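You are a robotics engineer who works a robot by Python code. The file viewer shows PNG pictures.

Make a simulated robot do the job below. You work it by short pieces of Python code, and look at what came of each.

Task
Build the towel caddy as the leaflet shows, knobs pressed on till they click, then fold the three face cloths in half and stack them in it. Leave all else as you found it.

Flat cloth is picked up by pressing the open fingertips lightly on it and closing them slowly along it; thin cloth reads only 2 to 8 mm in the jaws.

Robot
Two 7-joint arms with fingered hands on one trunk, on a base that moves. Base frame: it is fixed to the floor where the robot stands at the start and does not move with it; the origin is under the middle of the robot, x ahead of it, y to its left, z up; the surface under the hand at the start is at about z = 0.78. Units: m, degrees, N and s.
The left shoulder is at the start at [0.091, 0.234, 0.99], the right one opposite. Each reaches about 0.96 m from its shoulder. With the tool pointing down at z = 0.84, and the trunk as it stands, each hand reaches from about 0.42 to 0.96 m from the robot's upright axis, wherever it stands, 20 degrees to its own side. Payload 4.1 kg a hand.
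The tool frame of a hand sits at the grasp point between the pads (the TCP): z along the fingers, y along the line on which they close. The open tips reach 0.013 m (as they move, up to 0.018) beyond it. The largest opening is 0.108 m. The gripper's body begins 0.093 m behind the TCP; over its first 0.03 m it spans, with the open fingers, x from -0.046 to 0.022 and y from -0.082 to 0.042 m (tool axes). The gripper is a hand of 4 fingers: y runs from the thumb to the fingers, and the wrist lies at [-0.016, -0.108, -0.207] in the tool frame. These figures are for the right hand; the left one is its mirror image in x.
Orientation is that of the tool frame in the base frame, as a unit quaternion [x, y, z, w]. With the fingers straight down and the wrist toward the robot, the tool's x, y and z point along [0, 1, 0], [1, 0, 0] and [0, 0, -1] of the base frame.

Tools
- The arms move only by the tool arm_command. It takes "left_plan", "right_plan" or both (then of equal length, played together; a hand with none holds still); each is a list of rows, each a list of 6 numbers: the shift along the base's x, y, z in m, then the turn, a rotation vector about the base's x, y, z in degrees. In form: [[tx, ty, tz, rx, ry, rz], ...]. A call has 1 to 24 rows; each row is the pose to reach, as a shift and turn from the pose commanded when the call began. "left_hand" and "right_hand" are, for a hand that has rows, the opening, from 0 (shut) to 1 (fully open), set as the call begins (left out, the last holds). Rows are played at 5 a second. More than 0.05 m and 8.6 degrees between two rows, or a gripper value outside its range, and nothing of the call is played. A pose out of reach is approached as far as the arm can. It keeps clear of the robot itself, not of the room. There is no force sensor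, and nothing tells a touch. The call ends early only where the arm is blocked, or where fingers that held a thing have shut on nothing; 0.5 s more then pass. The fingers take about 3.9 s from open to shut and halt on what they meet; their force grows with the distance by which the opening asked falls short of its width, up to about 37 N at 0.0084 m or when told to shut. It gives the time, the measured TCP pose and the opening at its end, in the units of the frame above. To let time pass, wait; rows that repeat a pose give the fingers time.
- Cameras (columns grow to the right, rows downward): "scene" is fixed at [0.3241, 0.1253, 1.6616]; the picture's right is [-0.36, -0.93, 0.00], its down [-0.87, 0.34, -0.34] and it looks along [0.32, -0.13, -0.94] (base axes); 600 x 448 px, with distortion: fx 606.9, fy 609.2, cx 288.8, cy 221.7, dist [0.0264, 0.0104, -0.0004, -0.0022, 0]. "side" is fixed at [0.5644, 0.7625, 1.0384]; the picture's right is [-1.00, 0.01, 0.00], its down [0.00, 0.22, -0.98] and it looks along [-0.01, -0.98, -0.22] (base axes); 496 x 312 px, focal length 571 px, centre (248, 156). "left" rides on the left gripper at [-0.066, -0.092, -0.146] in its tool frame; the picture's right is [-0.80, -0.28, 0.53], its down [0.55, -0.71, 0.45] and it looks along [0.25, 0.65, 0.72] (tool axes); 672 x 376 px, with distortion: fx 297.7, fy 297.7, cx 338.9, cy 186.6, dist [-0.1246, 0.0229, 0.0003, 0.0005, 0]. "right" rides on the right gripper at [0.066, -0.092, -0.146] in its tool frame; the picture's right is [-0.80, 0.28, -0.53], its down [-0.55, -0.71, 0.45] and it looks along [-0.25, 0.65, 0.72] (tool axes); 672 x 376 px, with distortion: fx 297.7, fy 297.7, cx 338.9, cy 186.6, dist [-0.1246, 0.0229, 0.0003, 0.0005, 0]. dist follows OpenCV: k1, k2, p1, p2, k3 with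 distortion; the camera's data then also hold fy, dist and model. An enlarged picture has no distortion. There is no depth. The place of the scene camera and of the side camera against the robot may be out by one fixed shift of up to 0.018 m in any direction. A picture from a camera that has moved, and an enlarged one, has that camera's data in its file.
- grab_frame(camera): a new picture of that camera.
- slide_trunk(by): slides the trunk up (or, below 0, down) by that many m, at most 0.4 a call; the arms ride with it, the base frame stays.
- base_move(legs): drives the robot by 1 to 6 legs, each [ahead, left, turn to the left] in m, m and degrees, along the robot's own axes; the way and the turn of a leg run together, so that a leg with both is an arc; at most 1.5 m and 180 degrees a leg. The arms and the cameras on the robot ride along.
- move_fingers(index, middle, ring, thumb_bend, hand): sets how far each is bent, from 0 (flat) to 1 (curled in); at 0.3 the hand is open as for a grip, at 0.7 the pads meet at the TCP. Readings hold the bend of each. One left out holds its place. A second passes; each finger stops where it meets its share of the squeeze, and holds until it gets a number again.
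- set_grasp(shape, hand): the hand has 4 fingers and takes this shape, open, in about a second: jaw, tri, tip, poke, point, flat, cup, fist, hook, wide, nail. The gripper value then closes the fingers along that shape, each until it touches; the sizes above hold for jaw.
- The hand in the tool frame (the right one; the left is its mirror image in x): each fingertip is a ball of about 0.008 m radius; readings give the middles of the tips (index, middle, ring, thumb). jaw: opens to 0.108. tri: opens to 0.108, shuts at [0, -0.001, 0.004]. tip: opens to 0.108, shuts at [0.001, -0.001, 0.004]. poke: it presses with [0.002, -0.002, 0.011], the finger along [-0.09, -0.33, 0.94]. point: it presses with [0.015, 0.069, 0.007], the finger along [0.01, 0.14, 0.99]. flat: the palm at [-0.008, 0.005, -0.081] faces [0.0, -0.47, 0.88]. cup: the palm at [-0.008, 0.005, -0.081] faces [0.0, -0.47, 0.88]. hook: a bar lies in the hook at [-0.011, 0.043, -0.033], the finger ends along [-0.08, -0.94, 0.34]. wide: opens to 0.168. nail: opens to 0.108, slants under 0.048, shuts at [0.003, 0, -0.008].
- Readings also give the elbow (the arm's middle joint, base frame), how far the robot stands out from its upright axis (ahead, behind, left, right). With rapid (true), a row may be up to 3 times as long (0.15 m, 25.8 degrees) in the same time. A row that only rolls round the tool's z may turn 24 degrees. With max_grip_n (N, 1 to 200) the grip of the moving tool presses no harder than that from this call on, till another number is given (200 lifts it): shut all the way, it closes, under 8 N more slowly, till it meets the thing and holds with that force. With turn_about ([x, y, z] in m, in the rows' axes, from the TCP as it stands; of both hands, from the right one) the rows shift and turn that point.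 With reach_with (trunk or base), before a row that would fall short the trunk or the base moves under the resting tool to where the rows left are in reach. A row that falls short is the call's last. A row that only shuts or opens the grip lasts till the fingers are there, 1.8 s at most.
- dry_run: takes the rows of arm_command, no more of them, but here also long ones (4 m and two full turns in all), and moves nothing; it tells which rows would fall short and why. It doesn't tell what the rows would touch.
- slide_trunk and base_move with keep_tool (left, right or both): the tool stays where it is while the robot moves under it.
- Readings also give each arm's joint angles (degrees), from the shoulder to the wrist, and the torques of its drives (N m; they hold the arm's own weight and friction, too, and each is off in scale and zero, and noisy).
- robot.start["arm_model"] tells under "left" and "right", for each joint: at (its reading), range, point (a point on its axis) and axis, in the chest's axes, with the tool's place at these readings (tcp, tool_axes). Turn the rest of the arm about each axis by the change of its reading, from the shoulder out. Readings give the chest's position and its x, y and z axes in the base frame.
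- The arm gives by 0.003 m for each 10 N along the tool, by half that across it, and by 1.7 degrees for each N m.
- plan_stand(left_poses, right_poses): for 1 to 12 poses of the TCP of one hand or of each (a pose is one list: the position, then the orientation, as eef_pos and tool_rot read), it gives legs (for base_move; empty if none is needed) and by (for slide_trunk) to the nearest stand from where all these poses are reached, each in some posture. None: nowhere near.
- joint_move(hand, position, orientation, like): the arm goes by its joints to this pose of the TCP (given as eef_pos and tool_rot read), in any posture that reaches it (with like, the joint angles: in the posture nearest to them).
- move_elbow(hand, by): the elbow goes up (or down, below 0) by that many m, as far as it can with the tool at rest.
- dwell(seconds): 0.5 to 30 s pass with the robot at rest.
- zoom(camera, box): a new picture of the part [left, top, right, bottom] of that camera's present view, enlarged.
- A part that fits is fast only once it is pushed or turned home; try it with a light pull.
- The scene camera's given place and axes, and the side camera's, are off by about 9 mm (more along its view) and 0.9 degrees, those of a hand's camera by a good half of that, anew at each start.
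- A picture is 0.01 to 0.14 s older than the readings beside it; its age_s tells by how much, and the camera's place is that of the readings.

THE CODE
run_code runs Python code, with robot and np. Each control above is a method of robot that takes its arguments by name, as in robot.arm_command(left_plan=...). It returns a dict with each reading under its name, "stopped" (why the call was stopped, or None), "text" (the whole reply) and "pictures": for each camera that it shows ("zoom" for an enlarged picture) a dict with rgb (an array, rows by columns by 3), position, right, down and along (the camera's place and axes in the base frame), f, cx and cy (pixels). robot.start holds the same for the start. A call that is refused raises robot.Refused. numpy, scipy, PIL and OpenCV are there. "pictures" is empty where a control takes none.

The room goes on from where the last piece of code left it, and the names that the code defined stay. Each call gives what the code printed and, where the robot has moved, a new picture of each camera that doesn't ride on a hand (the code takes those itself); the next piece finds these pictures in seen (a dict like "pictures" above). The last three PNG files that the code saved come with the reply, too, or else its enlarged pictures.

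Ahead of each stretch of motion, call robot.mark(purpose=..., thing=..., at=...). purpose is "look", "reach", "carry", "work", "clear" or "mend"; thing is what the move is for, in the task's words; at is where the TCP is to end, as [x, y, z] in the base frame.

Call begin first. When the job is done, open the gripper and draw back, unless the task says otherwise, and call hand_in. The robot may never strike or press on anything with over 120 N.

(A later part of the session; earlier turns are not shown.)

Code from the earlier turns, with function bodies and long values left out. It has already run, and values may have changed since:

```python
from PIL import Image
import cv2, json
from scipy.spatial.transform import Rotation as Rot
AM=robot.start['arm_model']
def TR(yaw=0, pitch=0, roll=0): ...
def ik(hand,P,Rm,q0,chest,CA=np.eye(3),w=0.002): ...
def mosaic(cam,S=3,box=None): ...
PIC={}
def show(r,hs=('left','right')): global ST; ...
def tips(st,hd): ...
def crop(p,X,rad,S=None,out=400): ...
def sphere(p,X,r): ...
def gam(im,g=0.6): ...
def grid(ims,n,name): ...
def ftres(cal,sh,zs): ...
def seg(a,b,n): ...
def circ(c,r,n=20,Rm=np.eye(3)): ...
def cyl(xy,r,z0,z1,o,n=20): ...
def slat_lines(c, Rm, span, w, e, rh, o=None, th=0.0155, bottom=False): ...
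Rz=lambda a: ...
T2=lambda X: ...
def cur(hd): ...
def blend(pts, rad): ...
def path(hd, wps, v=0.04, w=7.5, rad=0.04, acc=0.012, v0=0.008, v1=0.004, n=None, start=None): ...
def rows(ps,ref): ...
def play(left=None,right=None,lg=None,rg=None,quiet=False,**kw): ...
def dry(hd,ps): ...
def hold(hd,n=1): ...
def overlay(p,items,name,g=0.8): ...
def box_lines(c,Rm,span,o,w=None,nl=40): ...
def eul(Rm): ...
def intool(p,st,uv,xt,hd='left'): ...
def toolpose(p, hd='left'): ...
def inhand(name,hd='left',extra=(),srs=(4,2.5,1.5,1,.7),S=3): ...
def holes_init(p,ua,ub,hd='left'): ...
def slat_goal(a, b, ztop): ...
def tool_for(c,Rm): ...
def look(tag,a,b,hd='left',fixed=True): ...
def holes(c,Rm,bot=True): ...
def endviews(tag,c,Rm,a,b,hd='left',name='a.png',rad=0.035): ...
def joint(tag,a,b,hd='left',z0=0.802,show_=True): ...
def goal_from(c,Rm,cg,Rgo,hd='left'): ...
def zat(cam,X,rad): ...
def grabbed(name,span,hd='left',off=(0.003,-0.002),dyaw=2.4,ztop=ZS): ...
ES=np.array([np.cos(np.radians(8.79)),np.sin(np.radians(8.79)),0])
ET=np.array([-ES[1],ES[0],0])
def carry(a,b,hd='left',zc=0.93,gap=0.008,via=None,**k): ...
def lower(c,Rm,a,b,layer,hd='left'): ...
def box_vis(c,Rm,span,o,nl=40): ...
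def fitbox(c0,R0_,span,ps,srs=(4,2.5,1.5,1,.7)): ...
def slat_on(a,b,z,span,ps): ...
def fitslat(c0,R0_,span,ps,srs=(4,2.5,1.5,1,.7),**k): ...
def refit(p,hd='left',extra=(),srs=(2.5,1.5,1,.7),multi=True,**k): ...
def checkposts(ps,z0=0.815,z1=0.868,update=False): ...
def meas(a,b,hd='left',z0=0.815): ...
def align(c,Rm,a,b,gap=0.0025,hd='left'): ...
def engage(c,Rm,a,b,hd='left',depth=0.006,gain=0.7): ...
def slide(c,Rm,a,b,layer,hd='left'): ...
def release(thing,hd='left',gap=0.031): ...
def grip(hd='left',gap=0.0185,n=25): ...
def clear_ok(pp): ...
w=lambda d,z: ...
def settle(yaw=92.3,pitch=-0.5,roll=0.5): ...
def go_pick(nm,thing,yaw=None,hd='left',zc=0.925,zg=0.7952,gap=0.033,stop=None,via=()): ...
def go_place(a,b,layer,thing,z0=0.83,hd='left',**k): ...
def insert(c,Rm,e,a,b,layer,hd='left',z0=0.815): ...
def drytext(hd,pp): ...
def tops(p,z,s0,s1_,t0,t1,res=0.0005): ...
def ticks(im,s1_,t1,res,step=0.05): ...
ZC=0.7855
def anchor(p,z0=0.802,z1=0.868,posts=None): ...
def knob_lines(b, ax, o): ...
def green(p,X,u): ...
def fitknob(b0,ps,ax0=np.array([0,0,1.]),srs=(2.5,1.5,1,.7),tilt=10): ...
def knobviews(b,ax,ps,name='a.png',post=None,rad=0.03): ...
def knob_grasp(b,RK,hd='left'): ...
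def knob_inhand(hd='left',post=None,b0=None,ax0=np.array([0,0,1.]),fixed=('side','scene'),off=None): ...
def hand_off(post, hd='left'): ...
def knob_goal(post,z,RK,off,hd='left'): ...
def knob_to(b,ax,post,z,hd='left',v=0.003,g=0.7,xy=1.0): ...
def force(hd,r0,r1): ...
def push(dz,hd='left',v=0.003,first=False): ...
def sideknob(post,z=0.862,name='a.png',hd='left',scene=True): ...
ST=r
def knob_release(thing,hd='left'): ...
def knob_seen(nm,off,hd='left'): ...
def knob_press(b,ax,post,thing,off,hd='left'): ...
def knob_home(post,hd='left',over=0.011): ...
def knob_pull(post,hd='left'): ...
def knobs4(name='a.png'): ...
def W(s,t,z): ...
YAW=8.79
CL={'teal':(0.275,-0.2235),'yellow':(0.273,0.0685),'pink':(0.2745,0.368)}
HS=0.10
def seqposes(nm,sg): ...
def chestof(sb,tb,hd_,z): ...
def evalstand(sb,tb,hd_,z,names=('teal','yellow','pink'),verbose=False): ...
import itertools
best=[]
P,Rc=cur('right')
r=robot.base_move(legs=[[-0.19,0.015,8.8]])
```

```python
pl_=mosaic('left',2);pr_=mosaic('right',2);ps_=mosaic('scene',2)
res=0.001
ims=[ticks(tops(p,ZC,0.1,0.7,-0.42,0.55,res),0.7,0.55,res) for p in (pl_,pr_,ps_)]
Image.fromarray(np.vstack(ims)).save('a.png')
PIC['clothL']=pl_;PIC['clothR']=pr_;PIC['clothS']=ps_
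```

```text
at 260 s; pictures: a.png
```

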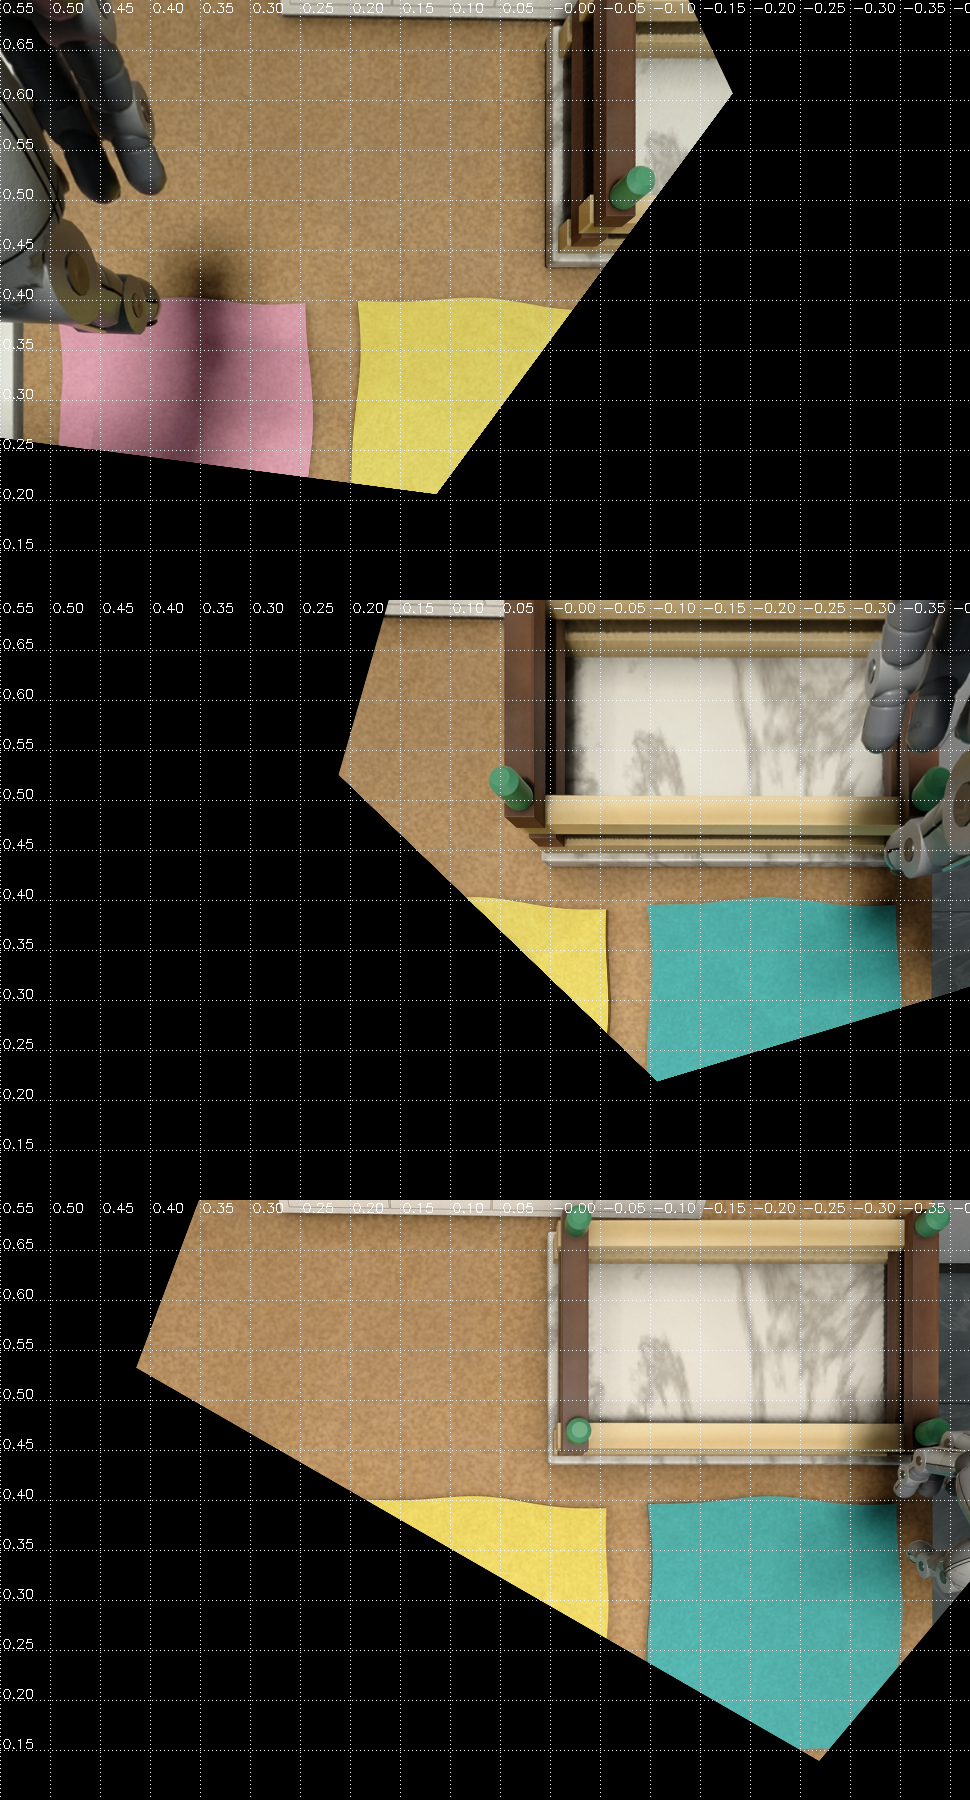

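```python
import colorsys
def cmask(im,nm):
    hsv=cv2.cvtColor(im,cv2.COLOR_RGB2HSV).astype(int);H_,S_,V_=hsv[...,0],hsv[...,1],hsv[...,2]
    if nm=='teal': m=(H_>78)&(H_<100)&(S_>45)&(V_>25)
    if nm=='yellow': m=(H_>21)&(H_<35)&(S_>85)&(V_>50)
    if nm=='pink': m=((H_>155)|(H_<3))&(S_>35)&(V_>40)
    return cv2.morphologyEx(m.astype(np.uint8),cv2.MORPH_OPEN,np.ones((3,3)))>0
def outline(p,nm,z=ZC,res=0.0005):
    s0,s1,t0,t1=0.1,0.45,CL[nm][1]-0.145,CL[nm][1]+0.145
    im=tops(p,z,s0,s1,t0,t1,res);m=cmask(im,nm);valid=im.sum(2)>0;o=[]
    for dt in (0.115,0.10,0.05,0,-0.05,-0.10,-0.115):
        i=int((t1-CL[nm][1]-dt)/res);j=np.nonzero(m[:,i])[0]
        if len(j)<5: o.append((dt,None,None));continue
        o.append((dt,round(s1-j[0]*res,4) if valid[max(j[0]-6,0),i] else None,round(s1-j[-1]*res,4) if valid[min(j[-1]+6,len(m)-1),i] else None))
    o2=[]
    for s in (0.39,0.33,0.275,0.22,0.16):
        j=int((s1-s)/res);i=np.nonzero(m[j])[0]
        if len(i)>5:o2.append((s,round(t1-i[0]*res,4) if valid[j,max(i[0]-6,0)] else None,round(t1-i[-1]*res,4) if valid[j,min(i[-1]+6,m.shape[1]-1)] else None))
    return [tuple(None if v is None else float(v) for v in a) for a in o],[tuple(None if v is None else float(v) for v in a) for a in o2],im
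pd_=mosaic('side',3)
ims=[]
for nm_,p in (('scene',ps_),('side',pd_),('right',pr_)):
    a,b_,im=outline(p,'teal');print(nm_,a,'\n   ',b_);ims.append(im)
Image.fromarray(np.hstack(ims)).save('a.png')
print(list(PIC.keys()))
```

```text
scene [(0.115, 0.3965, None), (0.1, 0.3965, None), (0.05, 0.4, None), (0.0, 0.4035, None), (-0.05, 0.3985, 0.1525), (-0.1, 0.3955, None), (-0.115, 0.396, None)] 
    [(0.39, -0.098, -0.3455), (0.33, -0.102, -0.349), (0.275, -0.0985, -0.351), (0.22, None, None), (0.16, None, None)]
side [(0.115, 0.396, 0.1525), (0.1, 0.3965, 0.1545), (0.05, 0.3865, 0.1575), (0.0, 0.3655, 0.1555), (-0.05, 0.3485, 0.162), (-0.1, 0.341, 0.1535), (-0.115, 0.338, 0.224)] 
    [(0.39, -0.0855, -0.164), (0.33, -0.0905, -0.3435), (0.275, -0.086, -0.342), (0.22, -0.0865, -0.338), (0.16, None, -0.326)]
right [(0.115, 0.395, None), (0.1, 0.3955, None), (0.05, 0.399, None), (0.0, 0.4025, None), (-0.05, 0.397, None), (-0.1, 0.394, None), (-0.115, 0.441, None)] 
    [(0.39, -0.098, -0.345), (0.33, -0.1025, -0.3485), (0.275, -0.0985, None), (0.22, None, None)]
['scene0', 'side0', 'left0', 'right0', 'scene1', 'side1', 'left1', 'right1', 'left2', 'scene2', 'left3', 'left4', 'left5', 'scene5', 'side5', 'left6', 'scene6', 'side6', 'left7', 'left8', 'left9', 'scene9', 'side9', 'leftH', 'leftG', 'leftA', 'leftS', 'left40', 'scene40', 'side40', 'leftK', 'clothL', 'clothR', 'clothS']
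at 260 s; pictures: a.png
```

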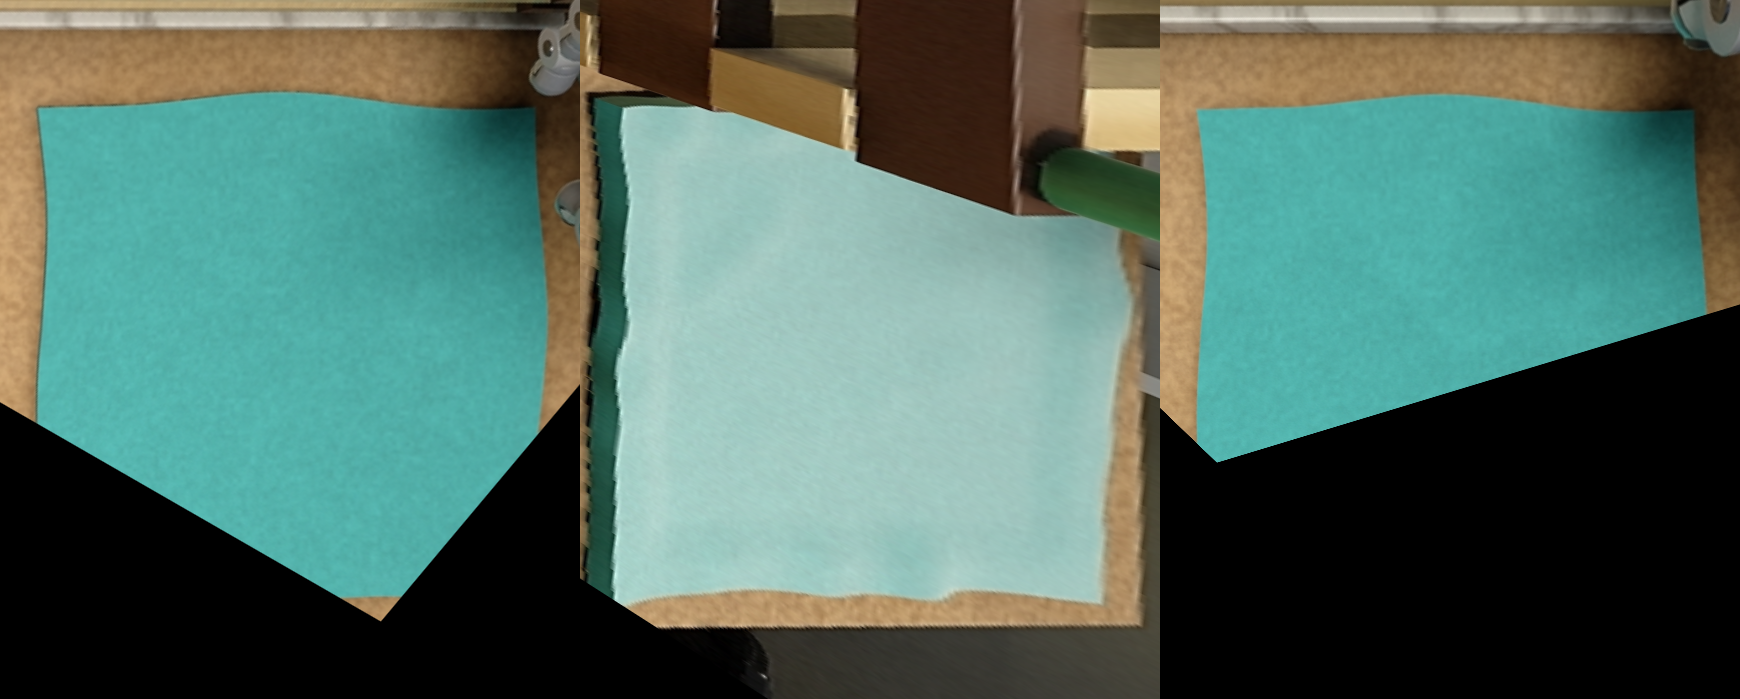

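```python
CL['teal']=(0.2725,-0.2245)
RC=TR(YAW)
def pair(wl,wr,**kw):
    a=path('left',wl,**kw);b=path('right',wr,**kw);n=max(len(a),len(b))
    return path('left',wl,n=n,**kw),path('right',wr,n=n,**kw)
def both(wps,hs=None,**kw):
    # wps: (s,t,z,pitch[,v]) of the point between the hands
    hs=hs or HS
    f=lambda sg:[(W(w[0],w[1]+sg*hs,w[2]),TR(YAW,w[3]),*w[4:]) for w in wps]
    return pair(f(1),f(-1),**kw)
def dry2(pl,pr):
    ix=np.linspace(0,len(pl)-1,min(24,len(pl))).round().astype(int)
    return robot.dry_run(left_plan=rows([pl[i] for i in ix],cur('left')),right_plan=rows([pr[i] for i in ix],cur('right')))['text']
s,t=CL['teal'];TC=-0.1765
wl=[(W(0.33,t+HS+0.06,0.93),RC),(W(s,t+HS,0.87),RC),(W(s,t+HS,0.815),RC,0.02)]
wr=[(W(0.31,t-HS,0.93),RC),(W(s,t-HS,0.87),RC),(W(s,t-HS,0.815),RC,0.02)]
al,ar=pair(wl,wr,rad=0.06)
print(len(al),dry2(al,ar))
more=[(s,t,0.796,0),(s,t,0.86,0),(s+0.02,t,0.96,0),(0.42,TC,0.99,-10),(0.55,TC,0.98,-15),(0.66,TC,0.95,-20),(0.60,TC,0.92,-25),(0.53,TC,0.84,-30),(0.49,TC,0.92,-25)]
ml=[(W(a,b+HS,c),TR(YAW,d)) for a,b,c,d in more];mr=[(W(a,b-HS,c),TR(YAW,d)) for a,b,c,d in more]
print(dry2(al[::3]+ml,ar[::3]+mr))
for i in range(0,len(al),2): print(((al[i][0]-ar[i][0])@np.c_[W(1,0,0),W(0,1,0),[0,0,1]]).round(3),end=' ')
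```

```text
17 every row is in reach
left fingertips at the last pose, as now bent (base frame): [[0.315, -0.088, 0.81], [0.311, -0.069, 0.81], [0.309, -0.052, 0.813], [0.265, -0.084, 0.811]]
right fingertips at the last pose, as now bent (base frame): [[0.342, -0.267, 0.81], [0.346, -0.285, 0.81], [0.348, -0.302, 0.814], [0.296, -0.285, 0.811]]
every row is in reach
left fingertips at the last pose, as now bent (base frame): [[0.522, -0.007, 0.925], [0.518, 0.012, 0.925], [0.515, 0.028, 0.928], [0.476, -0.003, 0.905]]
right fingertips at the last pose, as now bent (base frame): [[0.549, -0.186, 0.925], [0.553, -0.205, 0.926], [0.554, -0.222, 0.929], [0.507, -0.204, 0.906]]
[-0.037  0.538  0.03 ] [-0.025  0.494  0.028] [-0.006  0.443  0.03 ] [0.018 0.39  0.039] [0.041 0.324 0.052] [0.039 0.254 0.05 ] [0.011 0.214 0.03 ] [0.002 0.202 0.016] [0.  0.2 0. ]
at 260 s; pictures: scene, side
```

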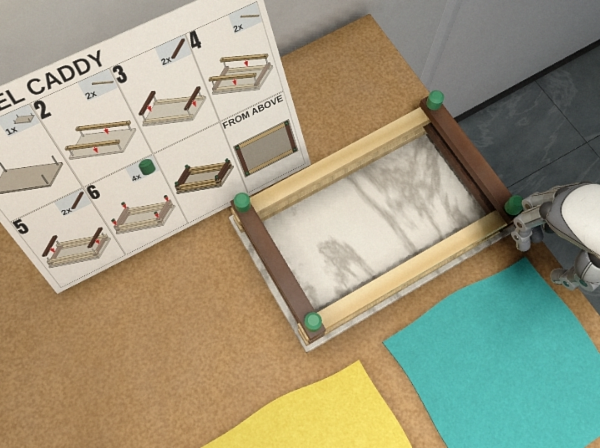

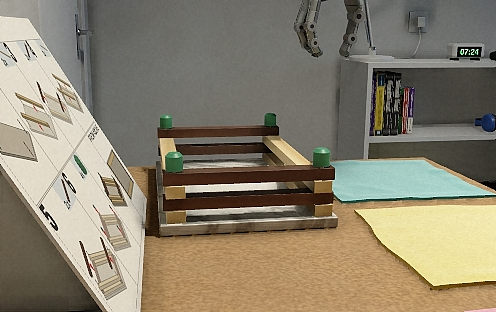

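```python
robot.mark(purpose='reach',thing='teal face cloth',at=list(map(float,W(s,t-HS,0.796))))
play(left=al,right=ar,lg=0.055/0.108,rg=0.055/0.108)
print(ST['left_fingertips'],ST['right_fingertips'])
def tipviews(name='a.png',rad=0.06,out=750):
    ims=[]
    for hd in('left','right'):
        P=cur(hd)[0];row=[]
        for cam in('side',hd):
            q=crop(zat(cam,P,rad),P,rad,out=out);q['rgb']=gam(q['rgb'],.75)
            row.append(q['rgb'])
        ims.append(np.hstack(row))
    Image.fromarray(np.vstack(ims)).save(name)
tipviews()
for hd in('left','right'): print(hd,(tips(ST,hd)@np.c_[W(1,0,0),W(0,1,0),[0,0,1]]).round(4))
```

```text
t 264.8 stopped None
left [0.2898, -0.0819, 0.814] [0.65, 0.76, 0.001, 0.001] gap 0.0537 q [80.9, 3.9, -114.4, 103.9, 35.0, -82.0, 137.2] elb [0.232, 0.212, 1.189] tq [16.39, 0.96, 7.48, 3.37, -1.28, -0.22, -0.16]
right [0.3207, -0.2788, 0.8144] [0.65, 0.76, 0.001, -0.001] gap 0.0521 q [19.8, 77.0, -49.6, 119.4, -151.9, 49.1, -114.2] elb [0.069, -0.5669, 1.183] tq [11.73, 15.03, 7.94, 3.68, 0.4, -0.23, 0.14]
chest [-0.1865, -0.0024, 1.2726] base [-0.1912, 0.0007, 8.7]
left rows 17 err mm [ 1.5 -0.5 -1. ] deg [ 0.01 -0.16  0.13]
right rows 17 err mm [ 1.8  0.2 -0.6] deg [0.16 0.01 0.13]
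[[-0.0086, 0.0346, 0.0044], [0.0102, 0.0352, 0.0046], [0.027, 0.0361, 0.0015], [0.0025, -0.036, 0.0028]] [[0.0087, 0.0346, 0.0042], [-0.0103, 0.0346, 0.0045], [-0.0268, 0.0369, 0.0002], [-0.0024, -0.036, 0.0037]]
left [[ 0.3085 -0.1337  0.8097]
 [ 0.3091 -0.1149  0.8095]
 [ 0.3099 -0.0981  0.8126]
 [ 0.2379 -0.1228  0.8111]]
right [[ 0.3089 -0.3157  0.8102]
 [ 0.309  -0.3347  0.8099]
 [ 0.3113 -0.3512  0.8141]
 [ 0.2383 -0.327   0.8107]]
at 265 s; pictures: scene, side, a.png
```

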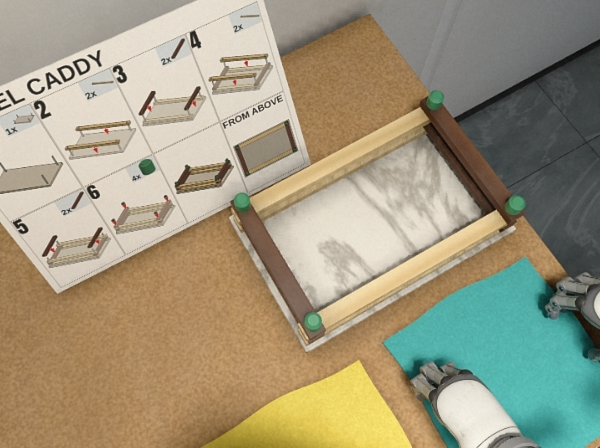

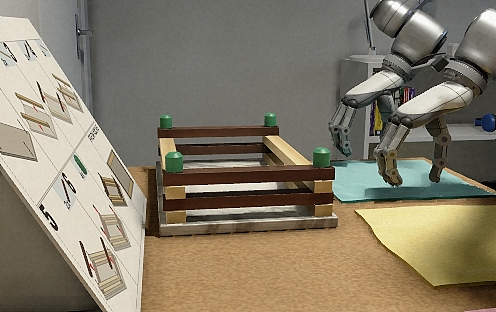

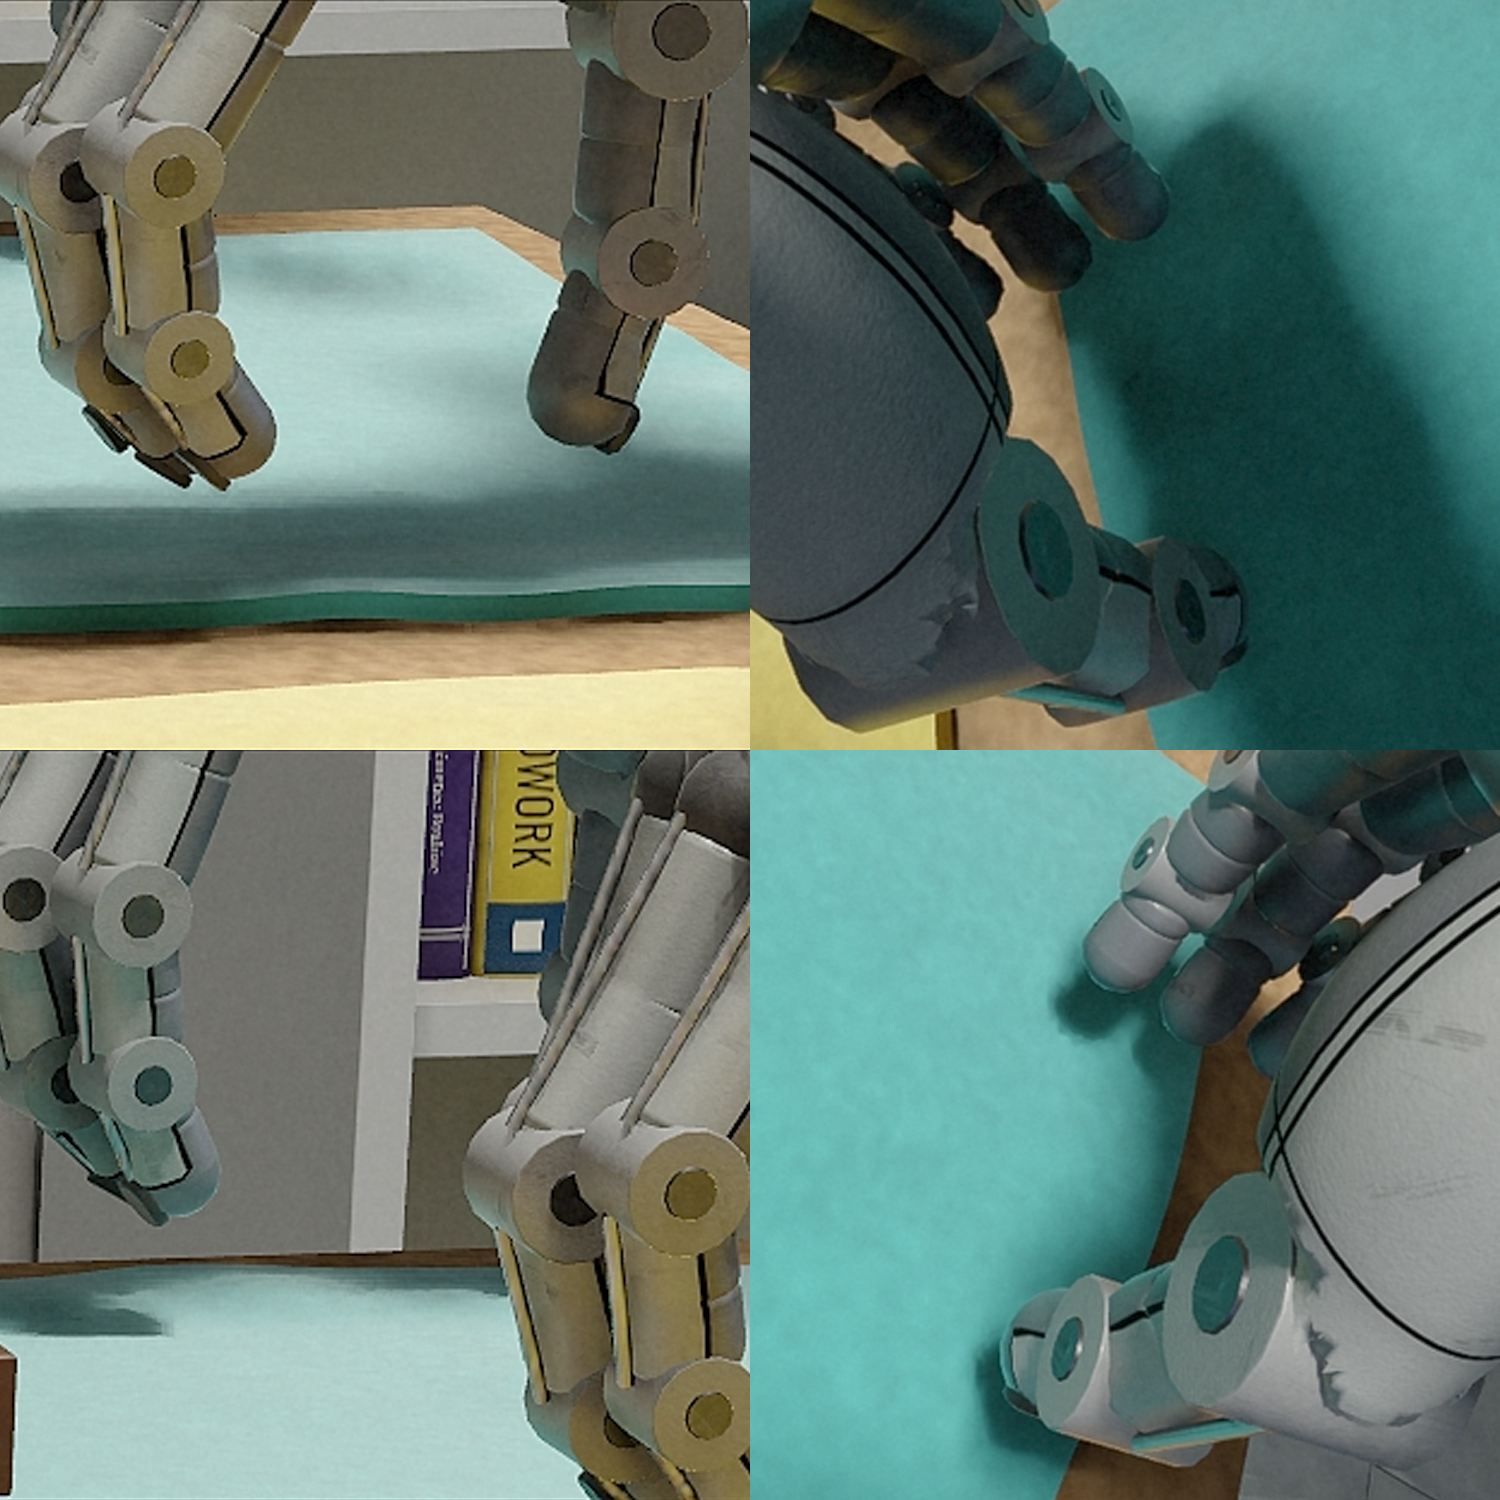

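```python
M3=np.c_[W(1,0,0),W(0,1,0),[0,0,1]]
def st(X): return (np.asarray(X)@M3).round(4)
r0=ST
a_,b_=both([(s,t,0.795,-1,0.006)],v0=0.005,v1=0.002)
play(left=a_,right=b_)
for hd in('left','right'): print(hd,st(cur(hd)[0]),force(hd,r0,ST).round(1),ST[hd+'_fingertips'])
tipviews()
```

```text
t 266.1 stopped None
left [0.2884, -0.082, 0.7962] [0.65, 0.76, 0.003, 0.005] gap 0.0539 q [78.9, 3.0, -115.8, 101.6, 33.0, -81.4, 137.6] elb [0.228, 0.21, 1.174] tq [15.54, 1.28, 6.42, 3.13, -0.91, -0.09, -0.21]
right [0.3185, -0.279, 0.7962] [0.653, 0.758, 0.003, 0.005] gap 0.0523 q [18.1, 74.9, -49.7, 118.3, -155.8, 49.1, -112.9] elb [0.065, -0.564, 1.168] tq [10.41, 13.84, 6.67, 3.55, 0.46, -0.31, 0.12]
chest [-0.187, -0.0024, 1.2727] base [-0.1912, 0.0007, 8.7]
left rows 4 err mm [ 0.1 -0.6  1.2] deg [-0.27  0.33  0.13]
right rows 4 err mm [-0.4  0.   1.2] deg [-0.26  0.33 -0.28]
left [ 0.2725 -0.1251  0.7962] [-0.5 -0.4  2.7] [[-0.0086, 0.0346, 0.0044], [0.0102, 0.0352, 0.0046], [0.027, 0.0361, 0.0015], [0.0025, -0.036, 0.0028]]
right [ 0.2721 -0.3244  0.7962] [-0.1 -1.1  3.9] [[0.0087, 0.0346, 0.0042], [-0.0103, 0.0346, 0.0045], [-0.0268, 0.0369, 0.0002], [-0.0033, -0.0347, 0.0037]]
at 266 s; pictures: scene, side, a.png
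```

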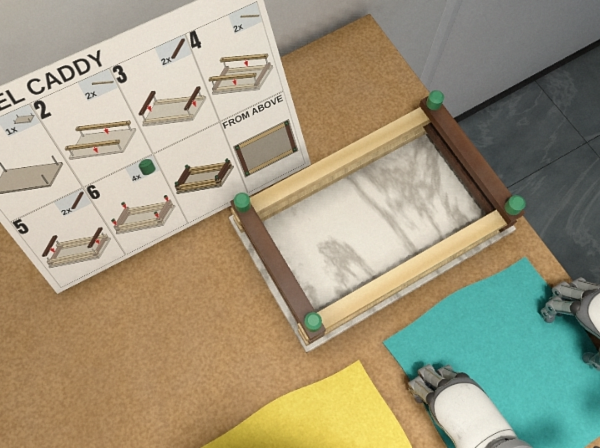

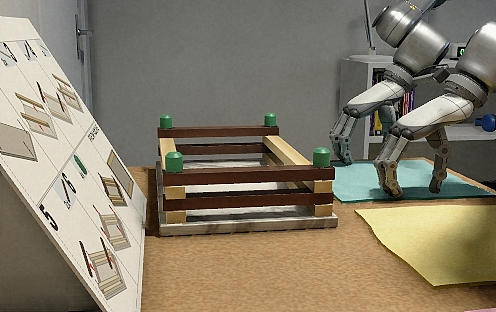

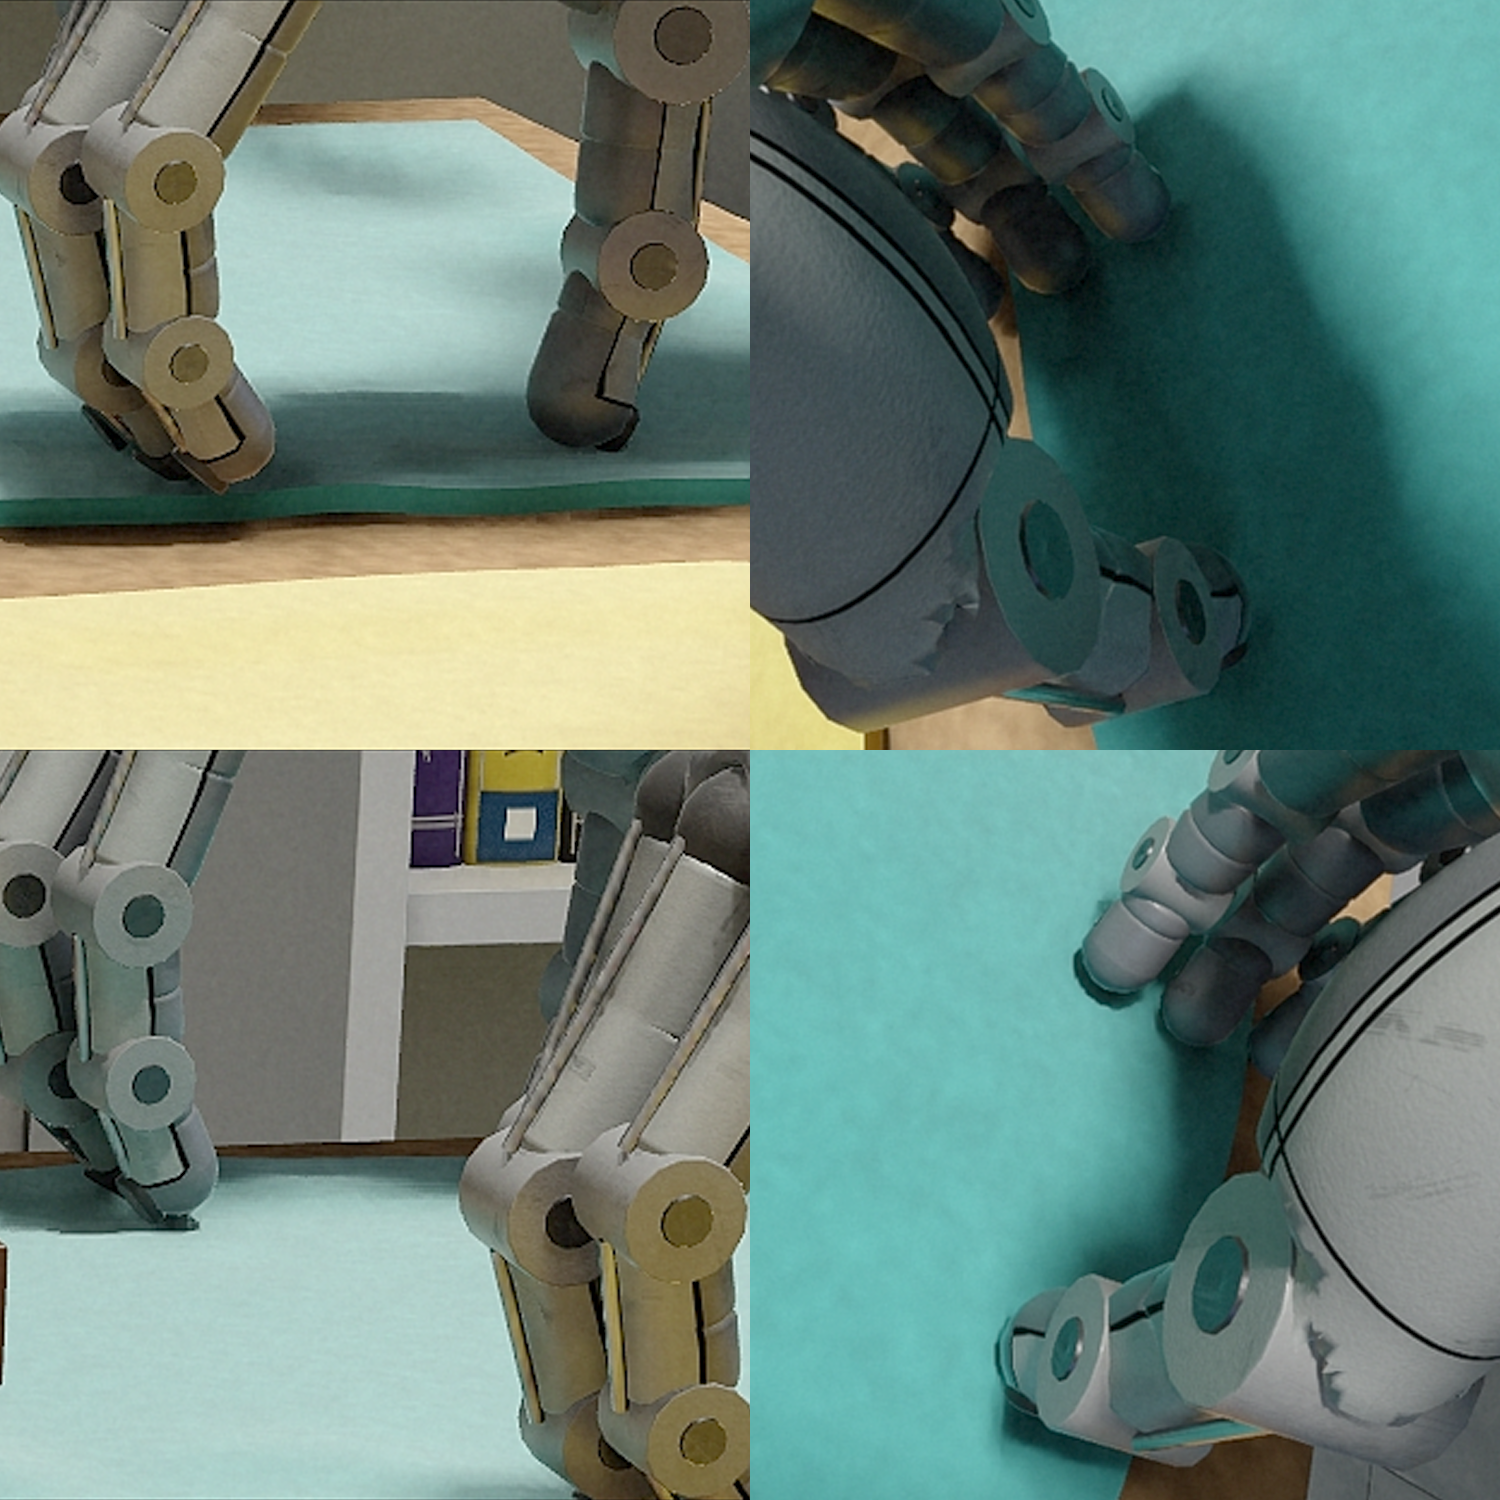

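```python
robot.mark(purpose='work',thing='teal face cloth',at=list(map(float,W(s,t-HS,0.795))))
def shift(hd,d,n=1):
    P,Rc=cur(hd);return [(P+np.array(d),Rc)]*n
play(left=shift('left',[0,0,-0.0008],10),right=shift('right',[0,0,-0.0008],10),lg=0,rg=0,max_grip_n=15)
for hd in('left','right'): print(hd,st(cur(hd)[0]),force(hd,r0,ST).round(1),ST[hd+'_fingertips'])
tipviews()
```

```text
t 271.2 stopped None
left [0.289, -0.082, 0.7965] [0.65, 0.76, 0.005, 0.005] gap 0.0061 q [79.4, 2.7, -116.3, 101.4, 33.4, -81.0, 138.1] elb [0.228, 0.207, 1.177] tq [14.34, 0.68, 5.12, 3.92, -0.23, 0.18, -0.31]
right [0.3189, -0.2775, 0.7979] [0.652, 0.758, 0.007, 0.004] gap 0.0 q [18.1, 75.0, -49.6, 118.2, -155.6, 48.5, -112.9] elb [0.065, -0.565, 1.169] tq [7.59, 15.44, 4.84, 1.32, 0.24, 0.78, -0.02]
chest [-0.1877, -0.0017, 1.2731] base [-0.1912, 0.0007, 8.7]
left rows 10 err mm [0.6 0.  1.1] deg [ 0.17 -0.15  0.  ]
right rows 10 err mm [0.4 1.5 2.5] deg [ 0.42 -0.21  0.09]
left [ 0.2731 -0.1252  0.7965] [ 1.3 -1.7  4.6] [[-0.0095, 0.012, 0.0042], [0.0091, 0.0097, 0.0044], [0.0269, 0.0046, 0.0007], [-0.0006, -0.0097, 0.0026]]
right [ 0.2727 -0.323   0.7979] [1.2 2.8 8. ] [[0.0072, 0.0009, 0.0036], [-0.0098, 0.0031, 0.0046], [-0.0261, -0.0002, 0.0], [-0.0005, -0.0173, 0.0018]]
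at 271 s; pictures: scene, side, a.png
```

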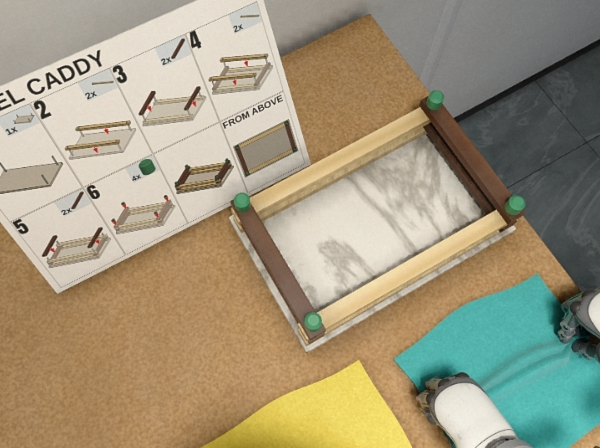

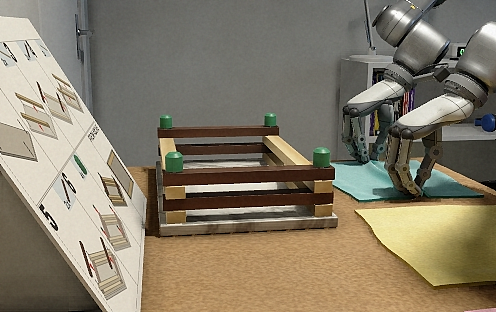

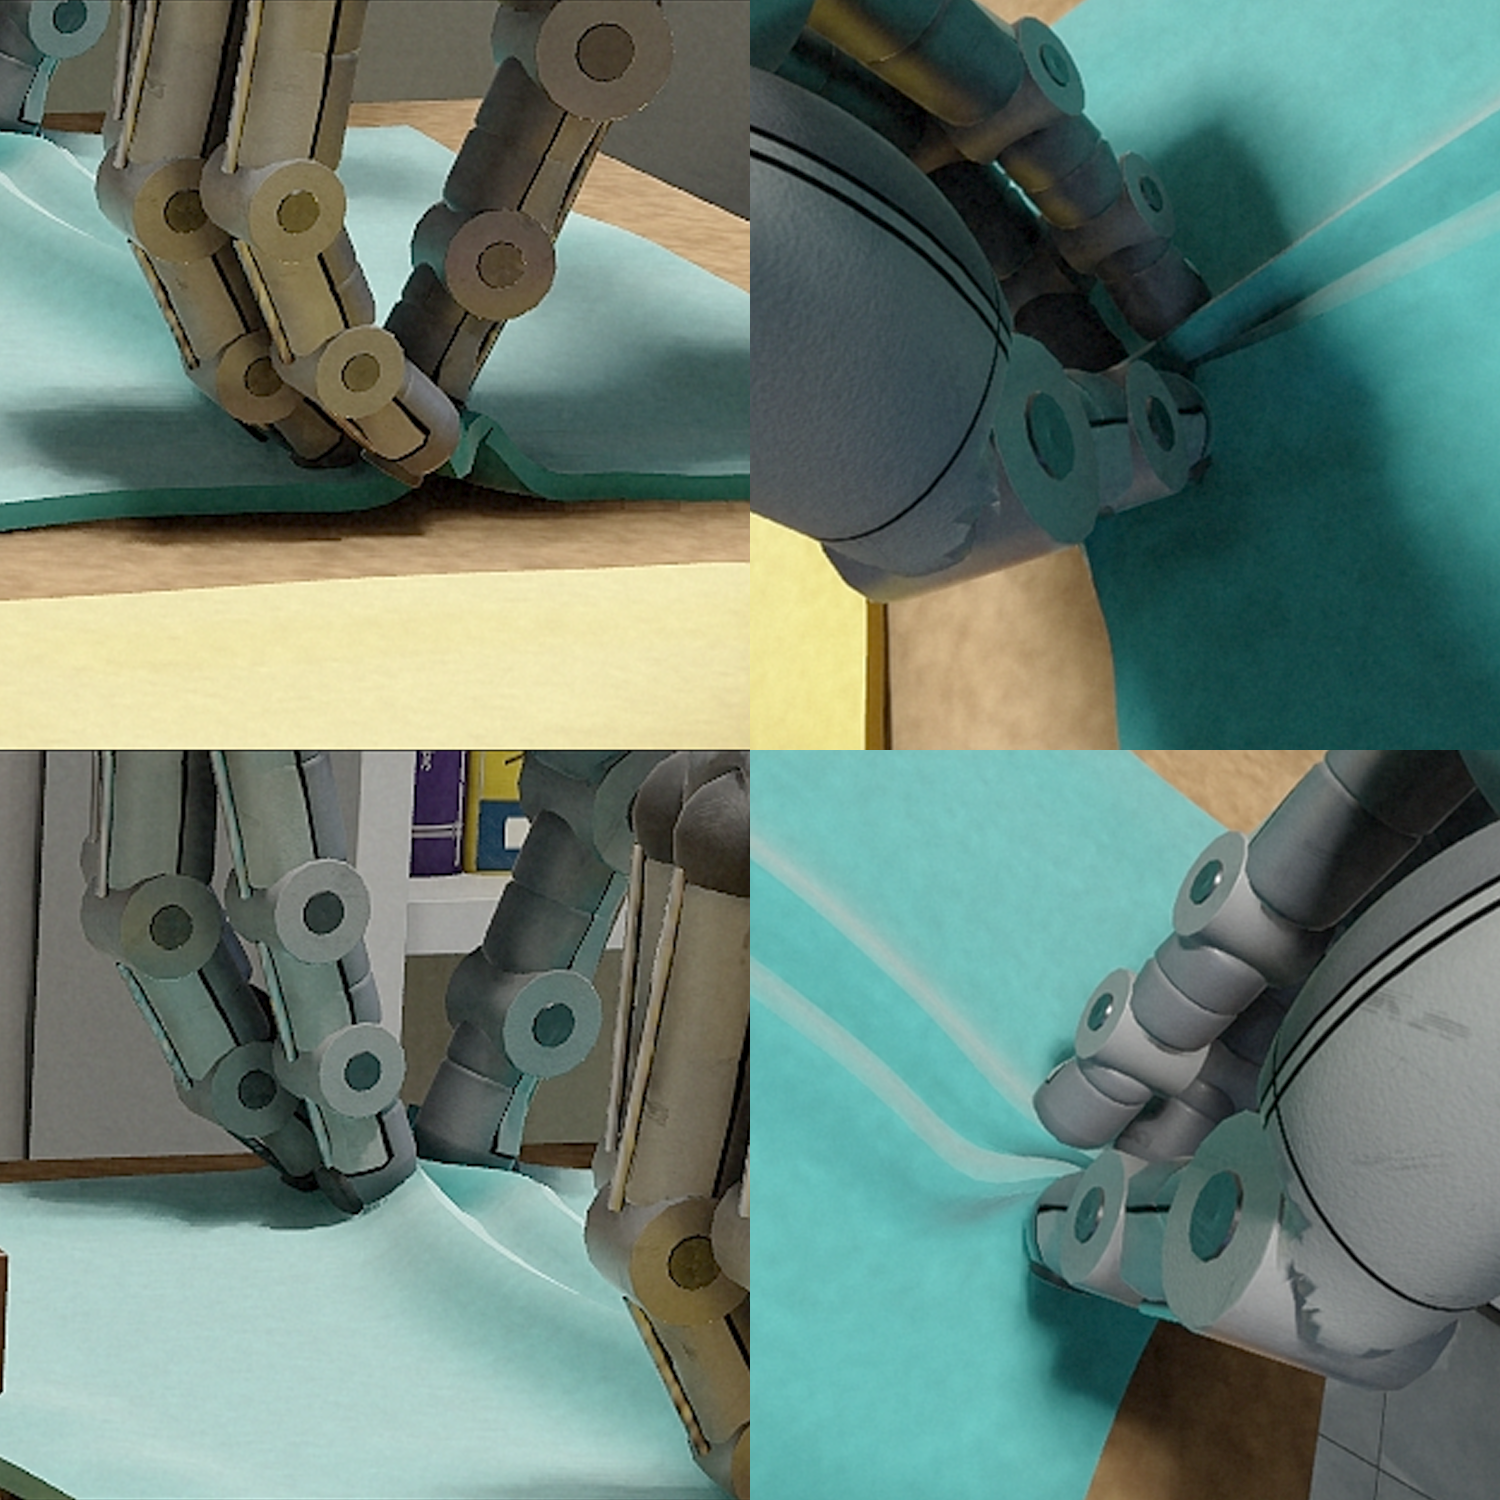

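```python
ps_=mosaic('scene',3,(380,230,600,448));pd_=mosaic('side',4,(300,120,496,230))
ims=[]
for nm_,p in (('scene',ps_),('side',pd_)):
    a,b_,im=outline(p,'teal');print(nm_,a,'\n   ',b_);ims.append(im)
for hd in('left','right'):
    a,b_,im=outline(mosaic(hd,2),'teal');ims.append(im)
Image.fromarray(np.vstack([np.hstack(ims[:2]),np.hstack(ims[2:])])).save('a.png');print(ST['text'])
```

```text
scene [(0.115, 0.37, 0.3135), (0.1, 0.371, 0.322), (0.05, 0.377, 0.2955), (0.0, 0.382, None), (-0.05, 0.3735, 0.164), (-0.1, 0.367, None), (-0.115, 0.367, None)] 
    [(0.33, -0.1035, -0.345), (0.275, -0.18, -0.354), (0.22, -0.184, None)]
side [(0.115, 0.3695, 0.173), (0.1, 0.3705, 0.174), (0.05, 0.3785, 0.1705), (0.0, 0.3655, 0.165), (-0.05, 0.3485, 0.1905), (-0.1, 0.341, 0.1675), (-0.115, 0.3365, 0.2345)] 
    [(0.33, -0.0935, -0.3405), (0.275, -0.199, -0.3195), (0.22, -0.089, -0.241)]
time_s: 271.2
left_eef_pos: [0.289, -0.082, 0.7965]
left_tool_rot: [0.65, 0.76, 0.005, 0.005]
left_finger_gap: 0.0061
left_shape: jaw
left_bend: [0.68, 0.68, 0.71, 0.68]
left_fingertips: [[-0.0095, 0.012, 0.0042], [0.0091, 0.0097, 0.0044], [0.0269, 0.0046, 0.0007], [-0.0006, -0.0097, 0.0026]]
left_joint angles: [79.4, 2.7, -116.3, 101.4, 33.4, -81.0, 138.1]
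left_joint torques: [14.34, 0.68, 5.12, 3.92, -0.23, 0.18, -0.31]
left_elbow: [0.228, 0.207, 1.177]
right_eef_pos: [0.3189, -0.2775, 0.7979]
right_tool_rot: [0.652, 0.758, 0.007, 0.004]
right_finger_gap: 0.0
right_shape: jaw
right_bend: [0.71, 0.71, 0.72, 0.63]
right_fingertips: [[0.0072, 0.0009, 0.0036], [-0.0098, 0.0031, 0.0046], [-0.0261, -0.0002, 0.0], [-0.0005, -0.0173, 0.0018]]
right_joint angles: [18.1, 75.0, -49.6, 118.2, -155.6, 48.5, -112.9]
right_joint torques: [7.59, 15.44, 4.84, 1.32, 0.24, 0.78, -0.02]
right_elbow: [0.065, -0.565, 1.169]
left joints allow a turn about the tool's z of: [190.0, -70.0]
right joints allow a turn about the tool's z of: [360.0, -30.0]
trunk travel left (down, up): [-0.78, 0.16]
robot x, y, heading: [-0.1912, 0.0007, 8.7]
stands out: [0.52, 0.29, 0.31, 0.68]
chest position: [-0.1877, -0.0017, 1.2731]
chest axes: [[0.988, 0.1547, -0.0024], [-0.1547, 0.988, 0.0016], [0.0026, -0.0012, 1.0]]
at 271 s; pictures: a.png
```

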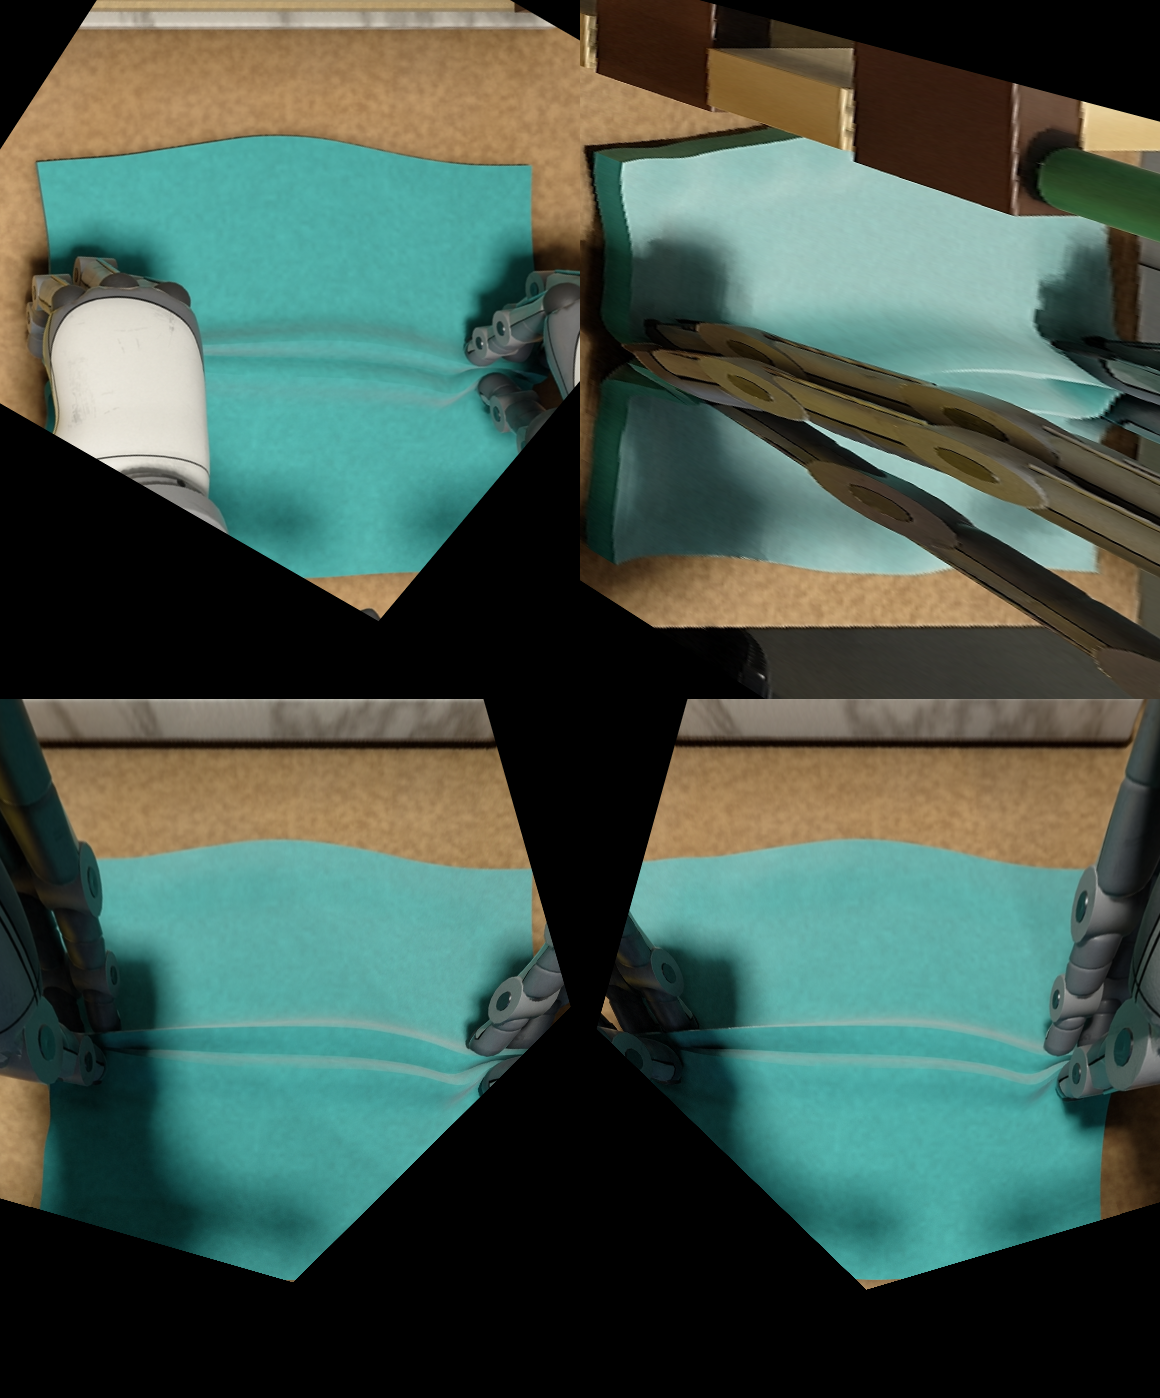

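```python
robot.mark(purpose='work',thing='teal face cloth',at=list(map(float,W(s,t-HS,0.93))))
a_,b_=both([(s,t,0.835,0,0.01)],v0=0.003,v1=0.005,acc=0.003)
play(left=a_,right=b_)
for hd in('left','right'): print(hd,st(cur(hd)[0]),ST[hd+'_fingertips'])
tipviews(rad=0.08)
```

```text
t 272.9 stopped None
left [0.2875, -0.0814, 0.8329] [0.653, 0.757, 0.002, 0.0] gap 0.0058 q [82.7, 4.9, -113.2, 106.6, 36.1, -83.0, 137.2] elb [0.236, 0.215, 1.203] tq [16.45, 2.32, 6.79, 3.1, -0.98, -0.45, -0.26]
right [0.319, -0.2805, 0.8317] [0.651, 0.759, -0.002, 0.001] gap 0.0 q [20.5, 78.7, -48.9, 121.4, -150.2, 50.4, -114.1] elb [0.068, -0.571, 1.196] tq [11.24, 15.63, 7.83, 2.2, 0.15, 0.08, 0.03]
chest [-0.1866, -0.0024, 1.2734] base [-0.1912, 0.0007, 8.7]
left rows 6 err mm [-0.8 -0.  -2.1] deg [ 0.17 -0.15 -0.35]
right rows 6 err mm [ 0.1 -1.5 -3.3] deg [-0.25  0.06 -0.03]
left [ 0.2717 -0.1244  0.8329] [[-0.0093, 0.0111, 0.0044], [0.0091, 0.0097, 0.0044], [0.0269, 0.0046, 0.0007], [-0.0006, -0.0097, 0.0026]]
right [ 0.2724 -0.326   0.8317] [[0.0072, 0.0009, 0.0036], [-0.0097, 0.0016, 0.0057], [-0.0261, -0.0002, 0.0], [-0.0005, -0.0173, 0.0018]]
at 273 s; pictures: scene, side, a.png
```

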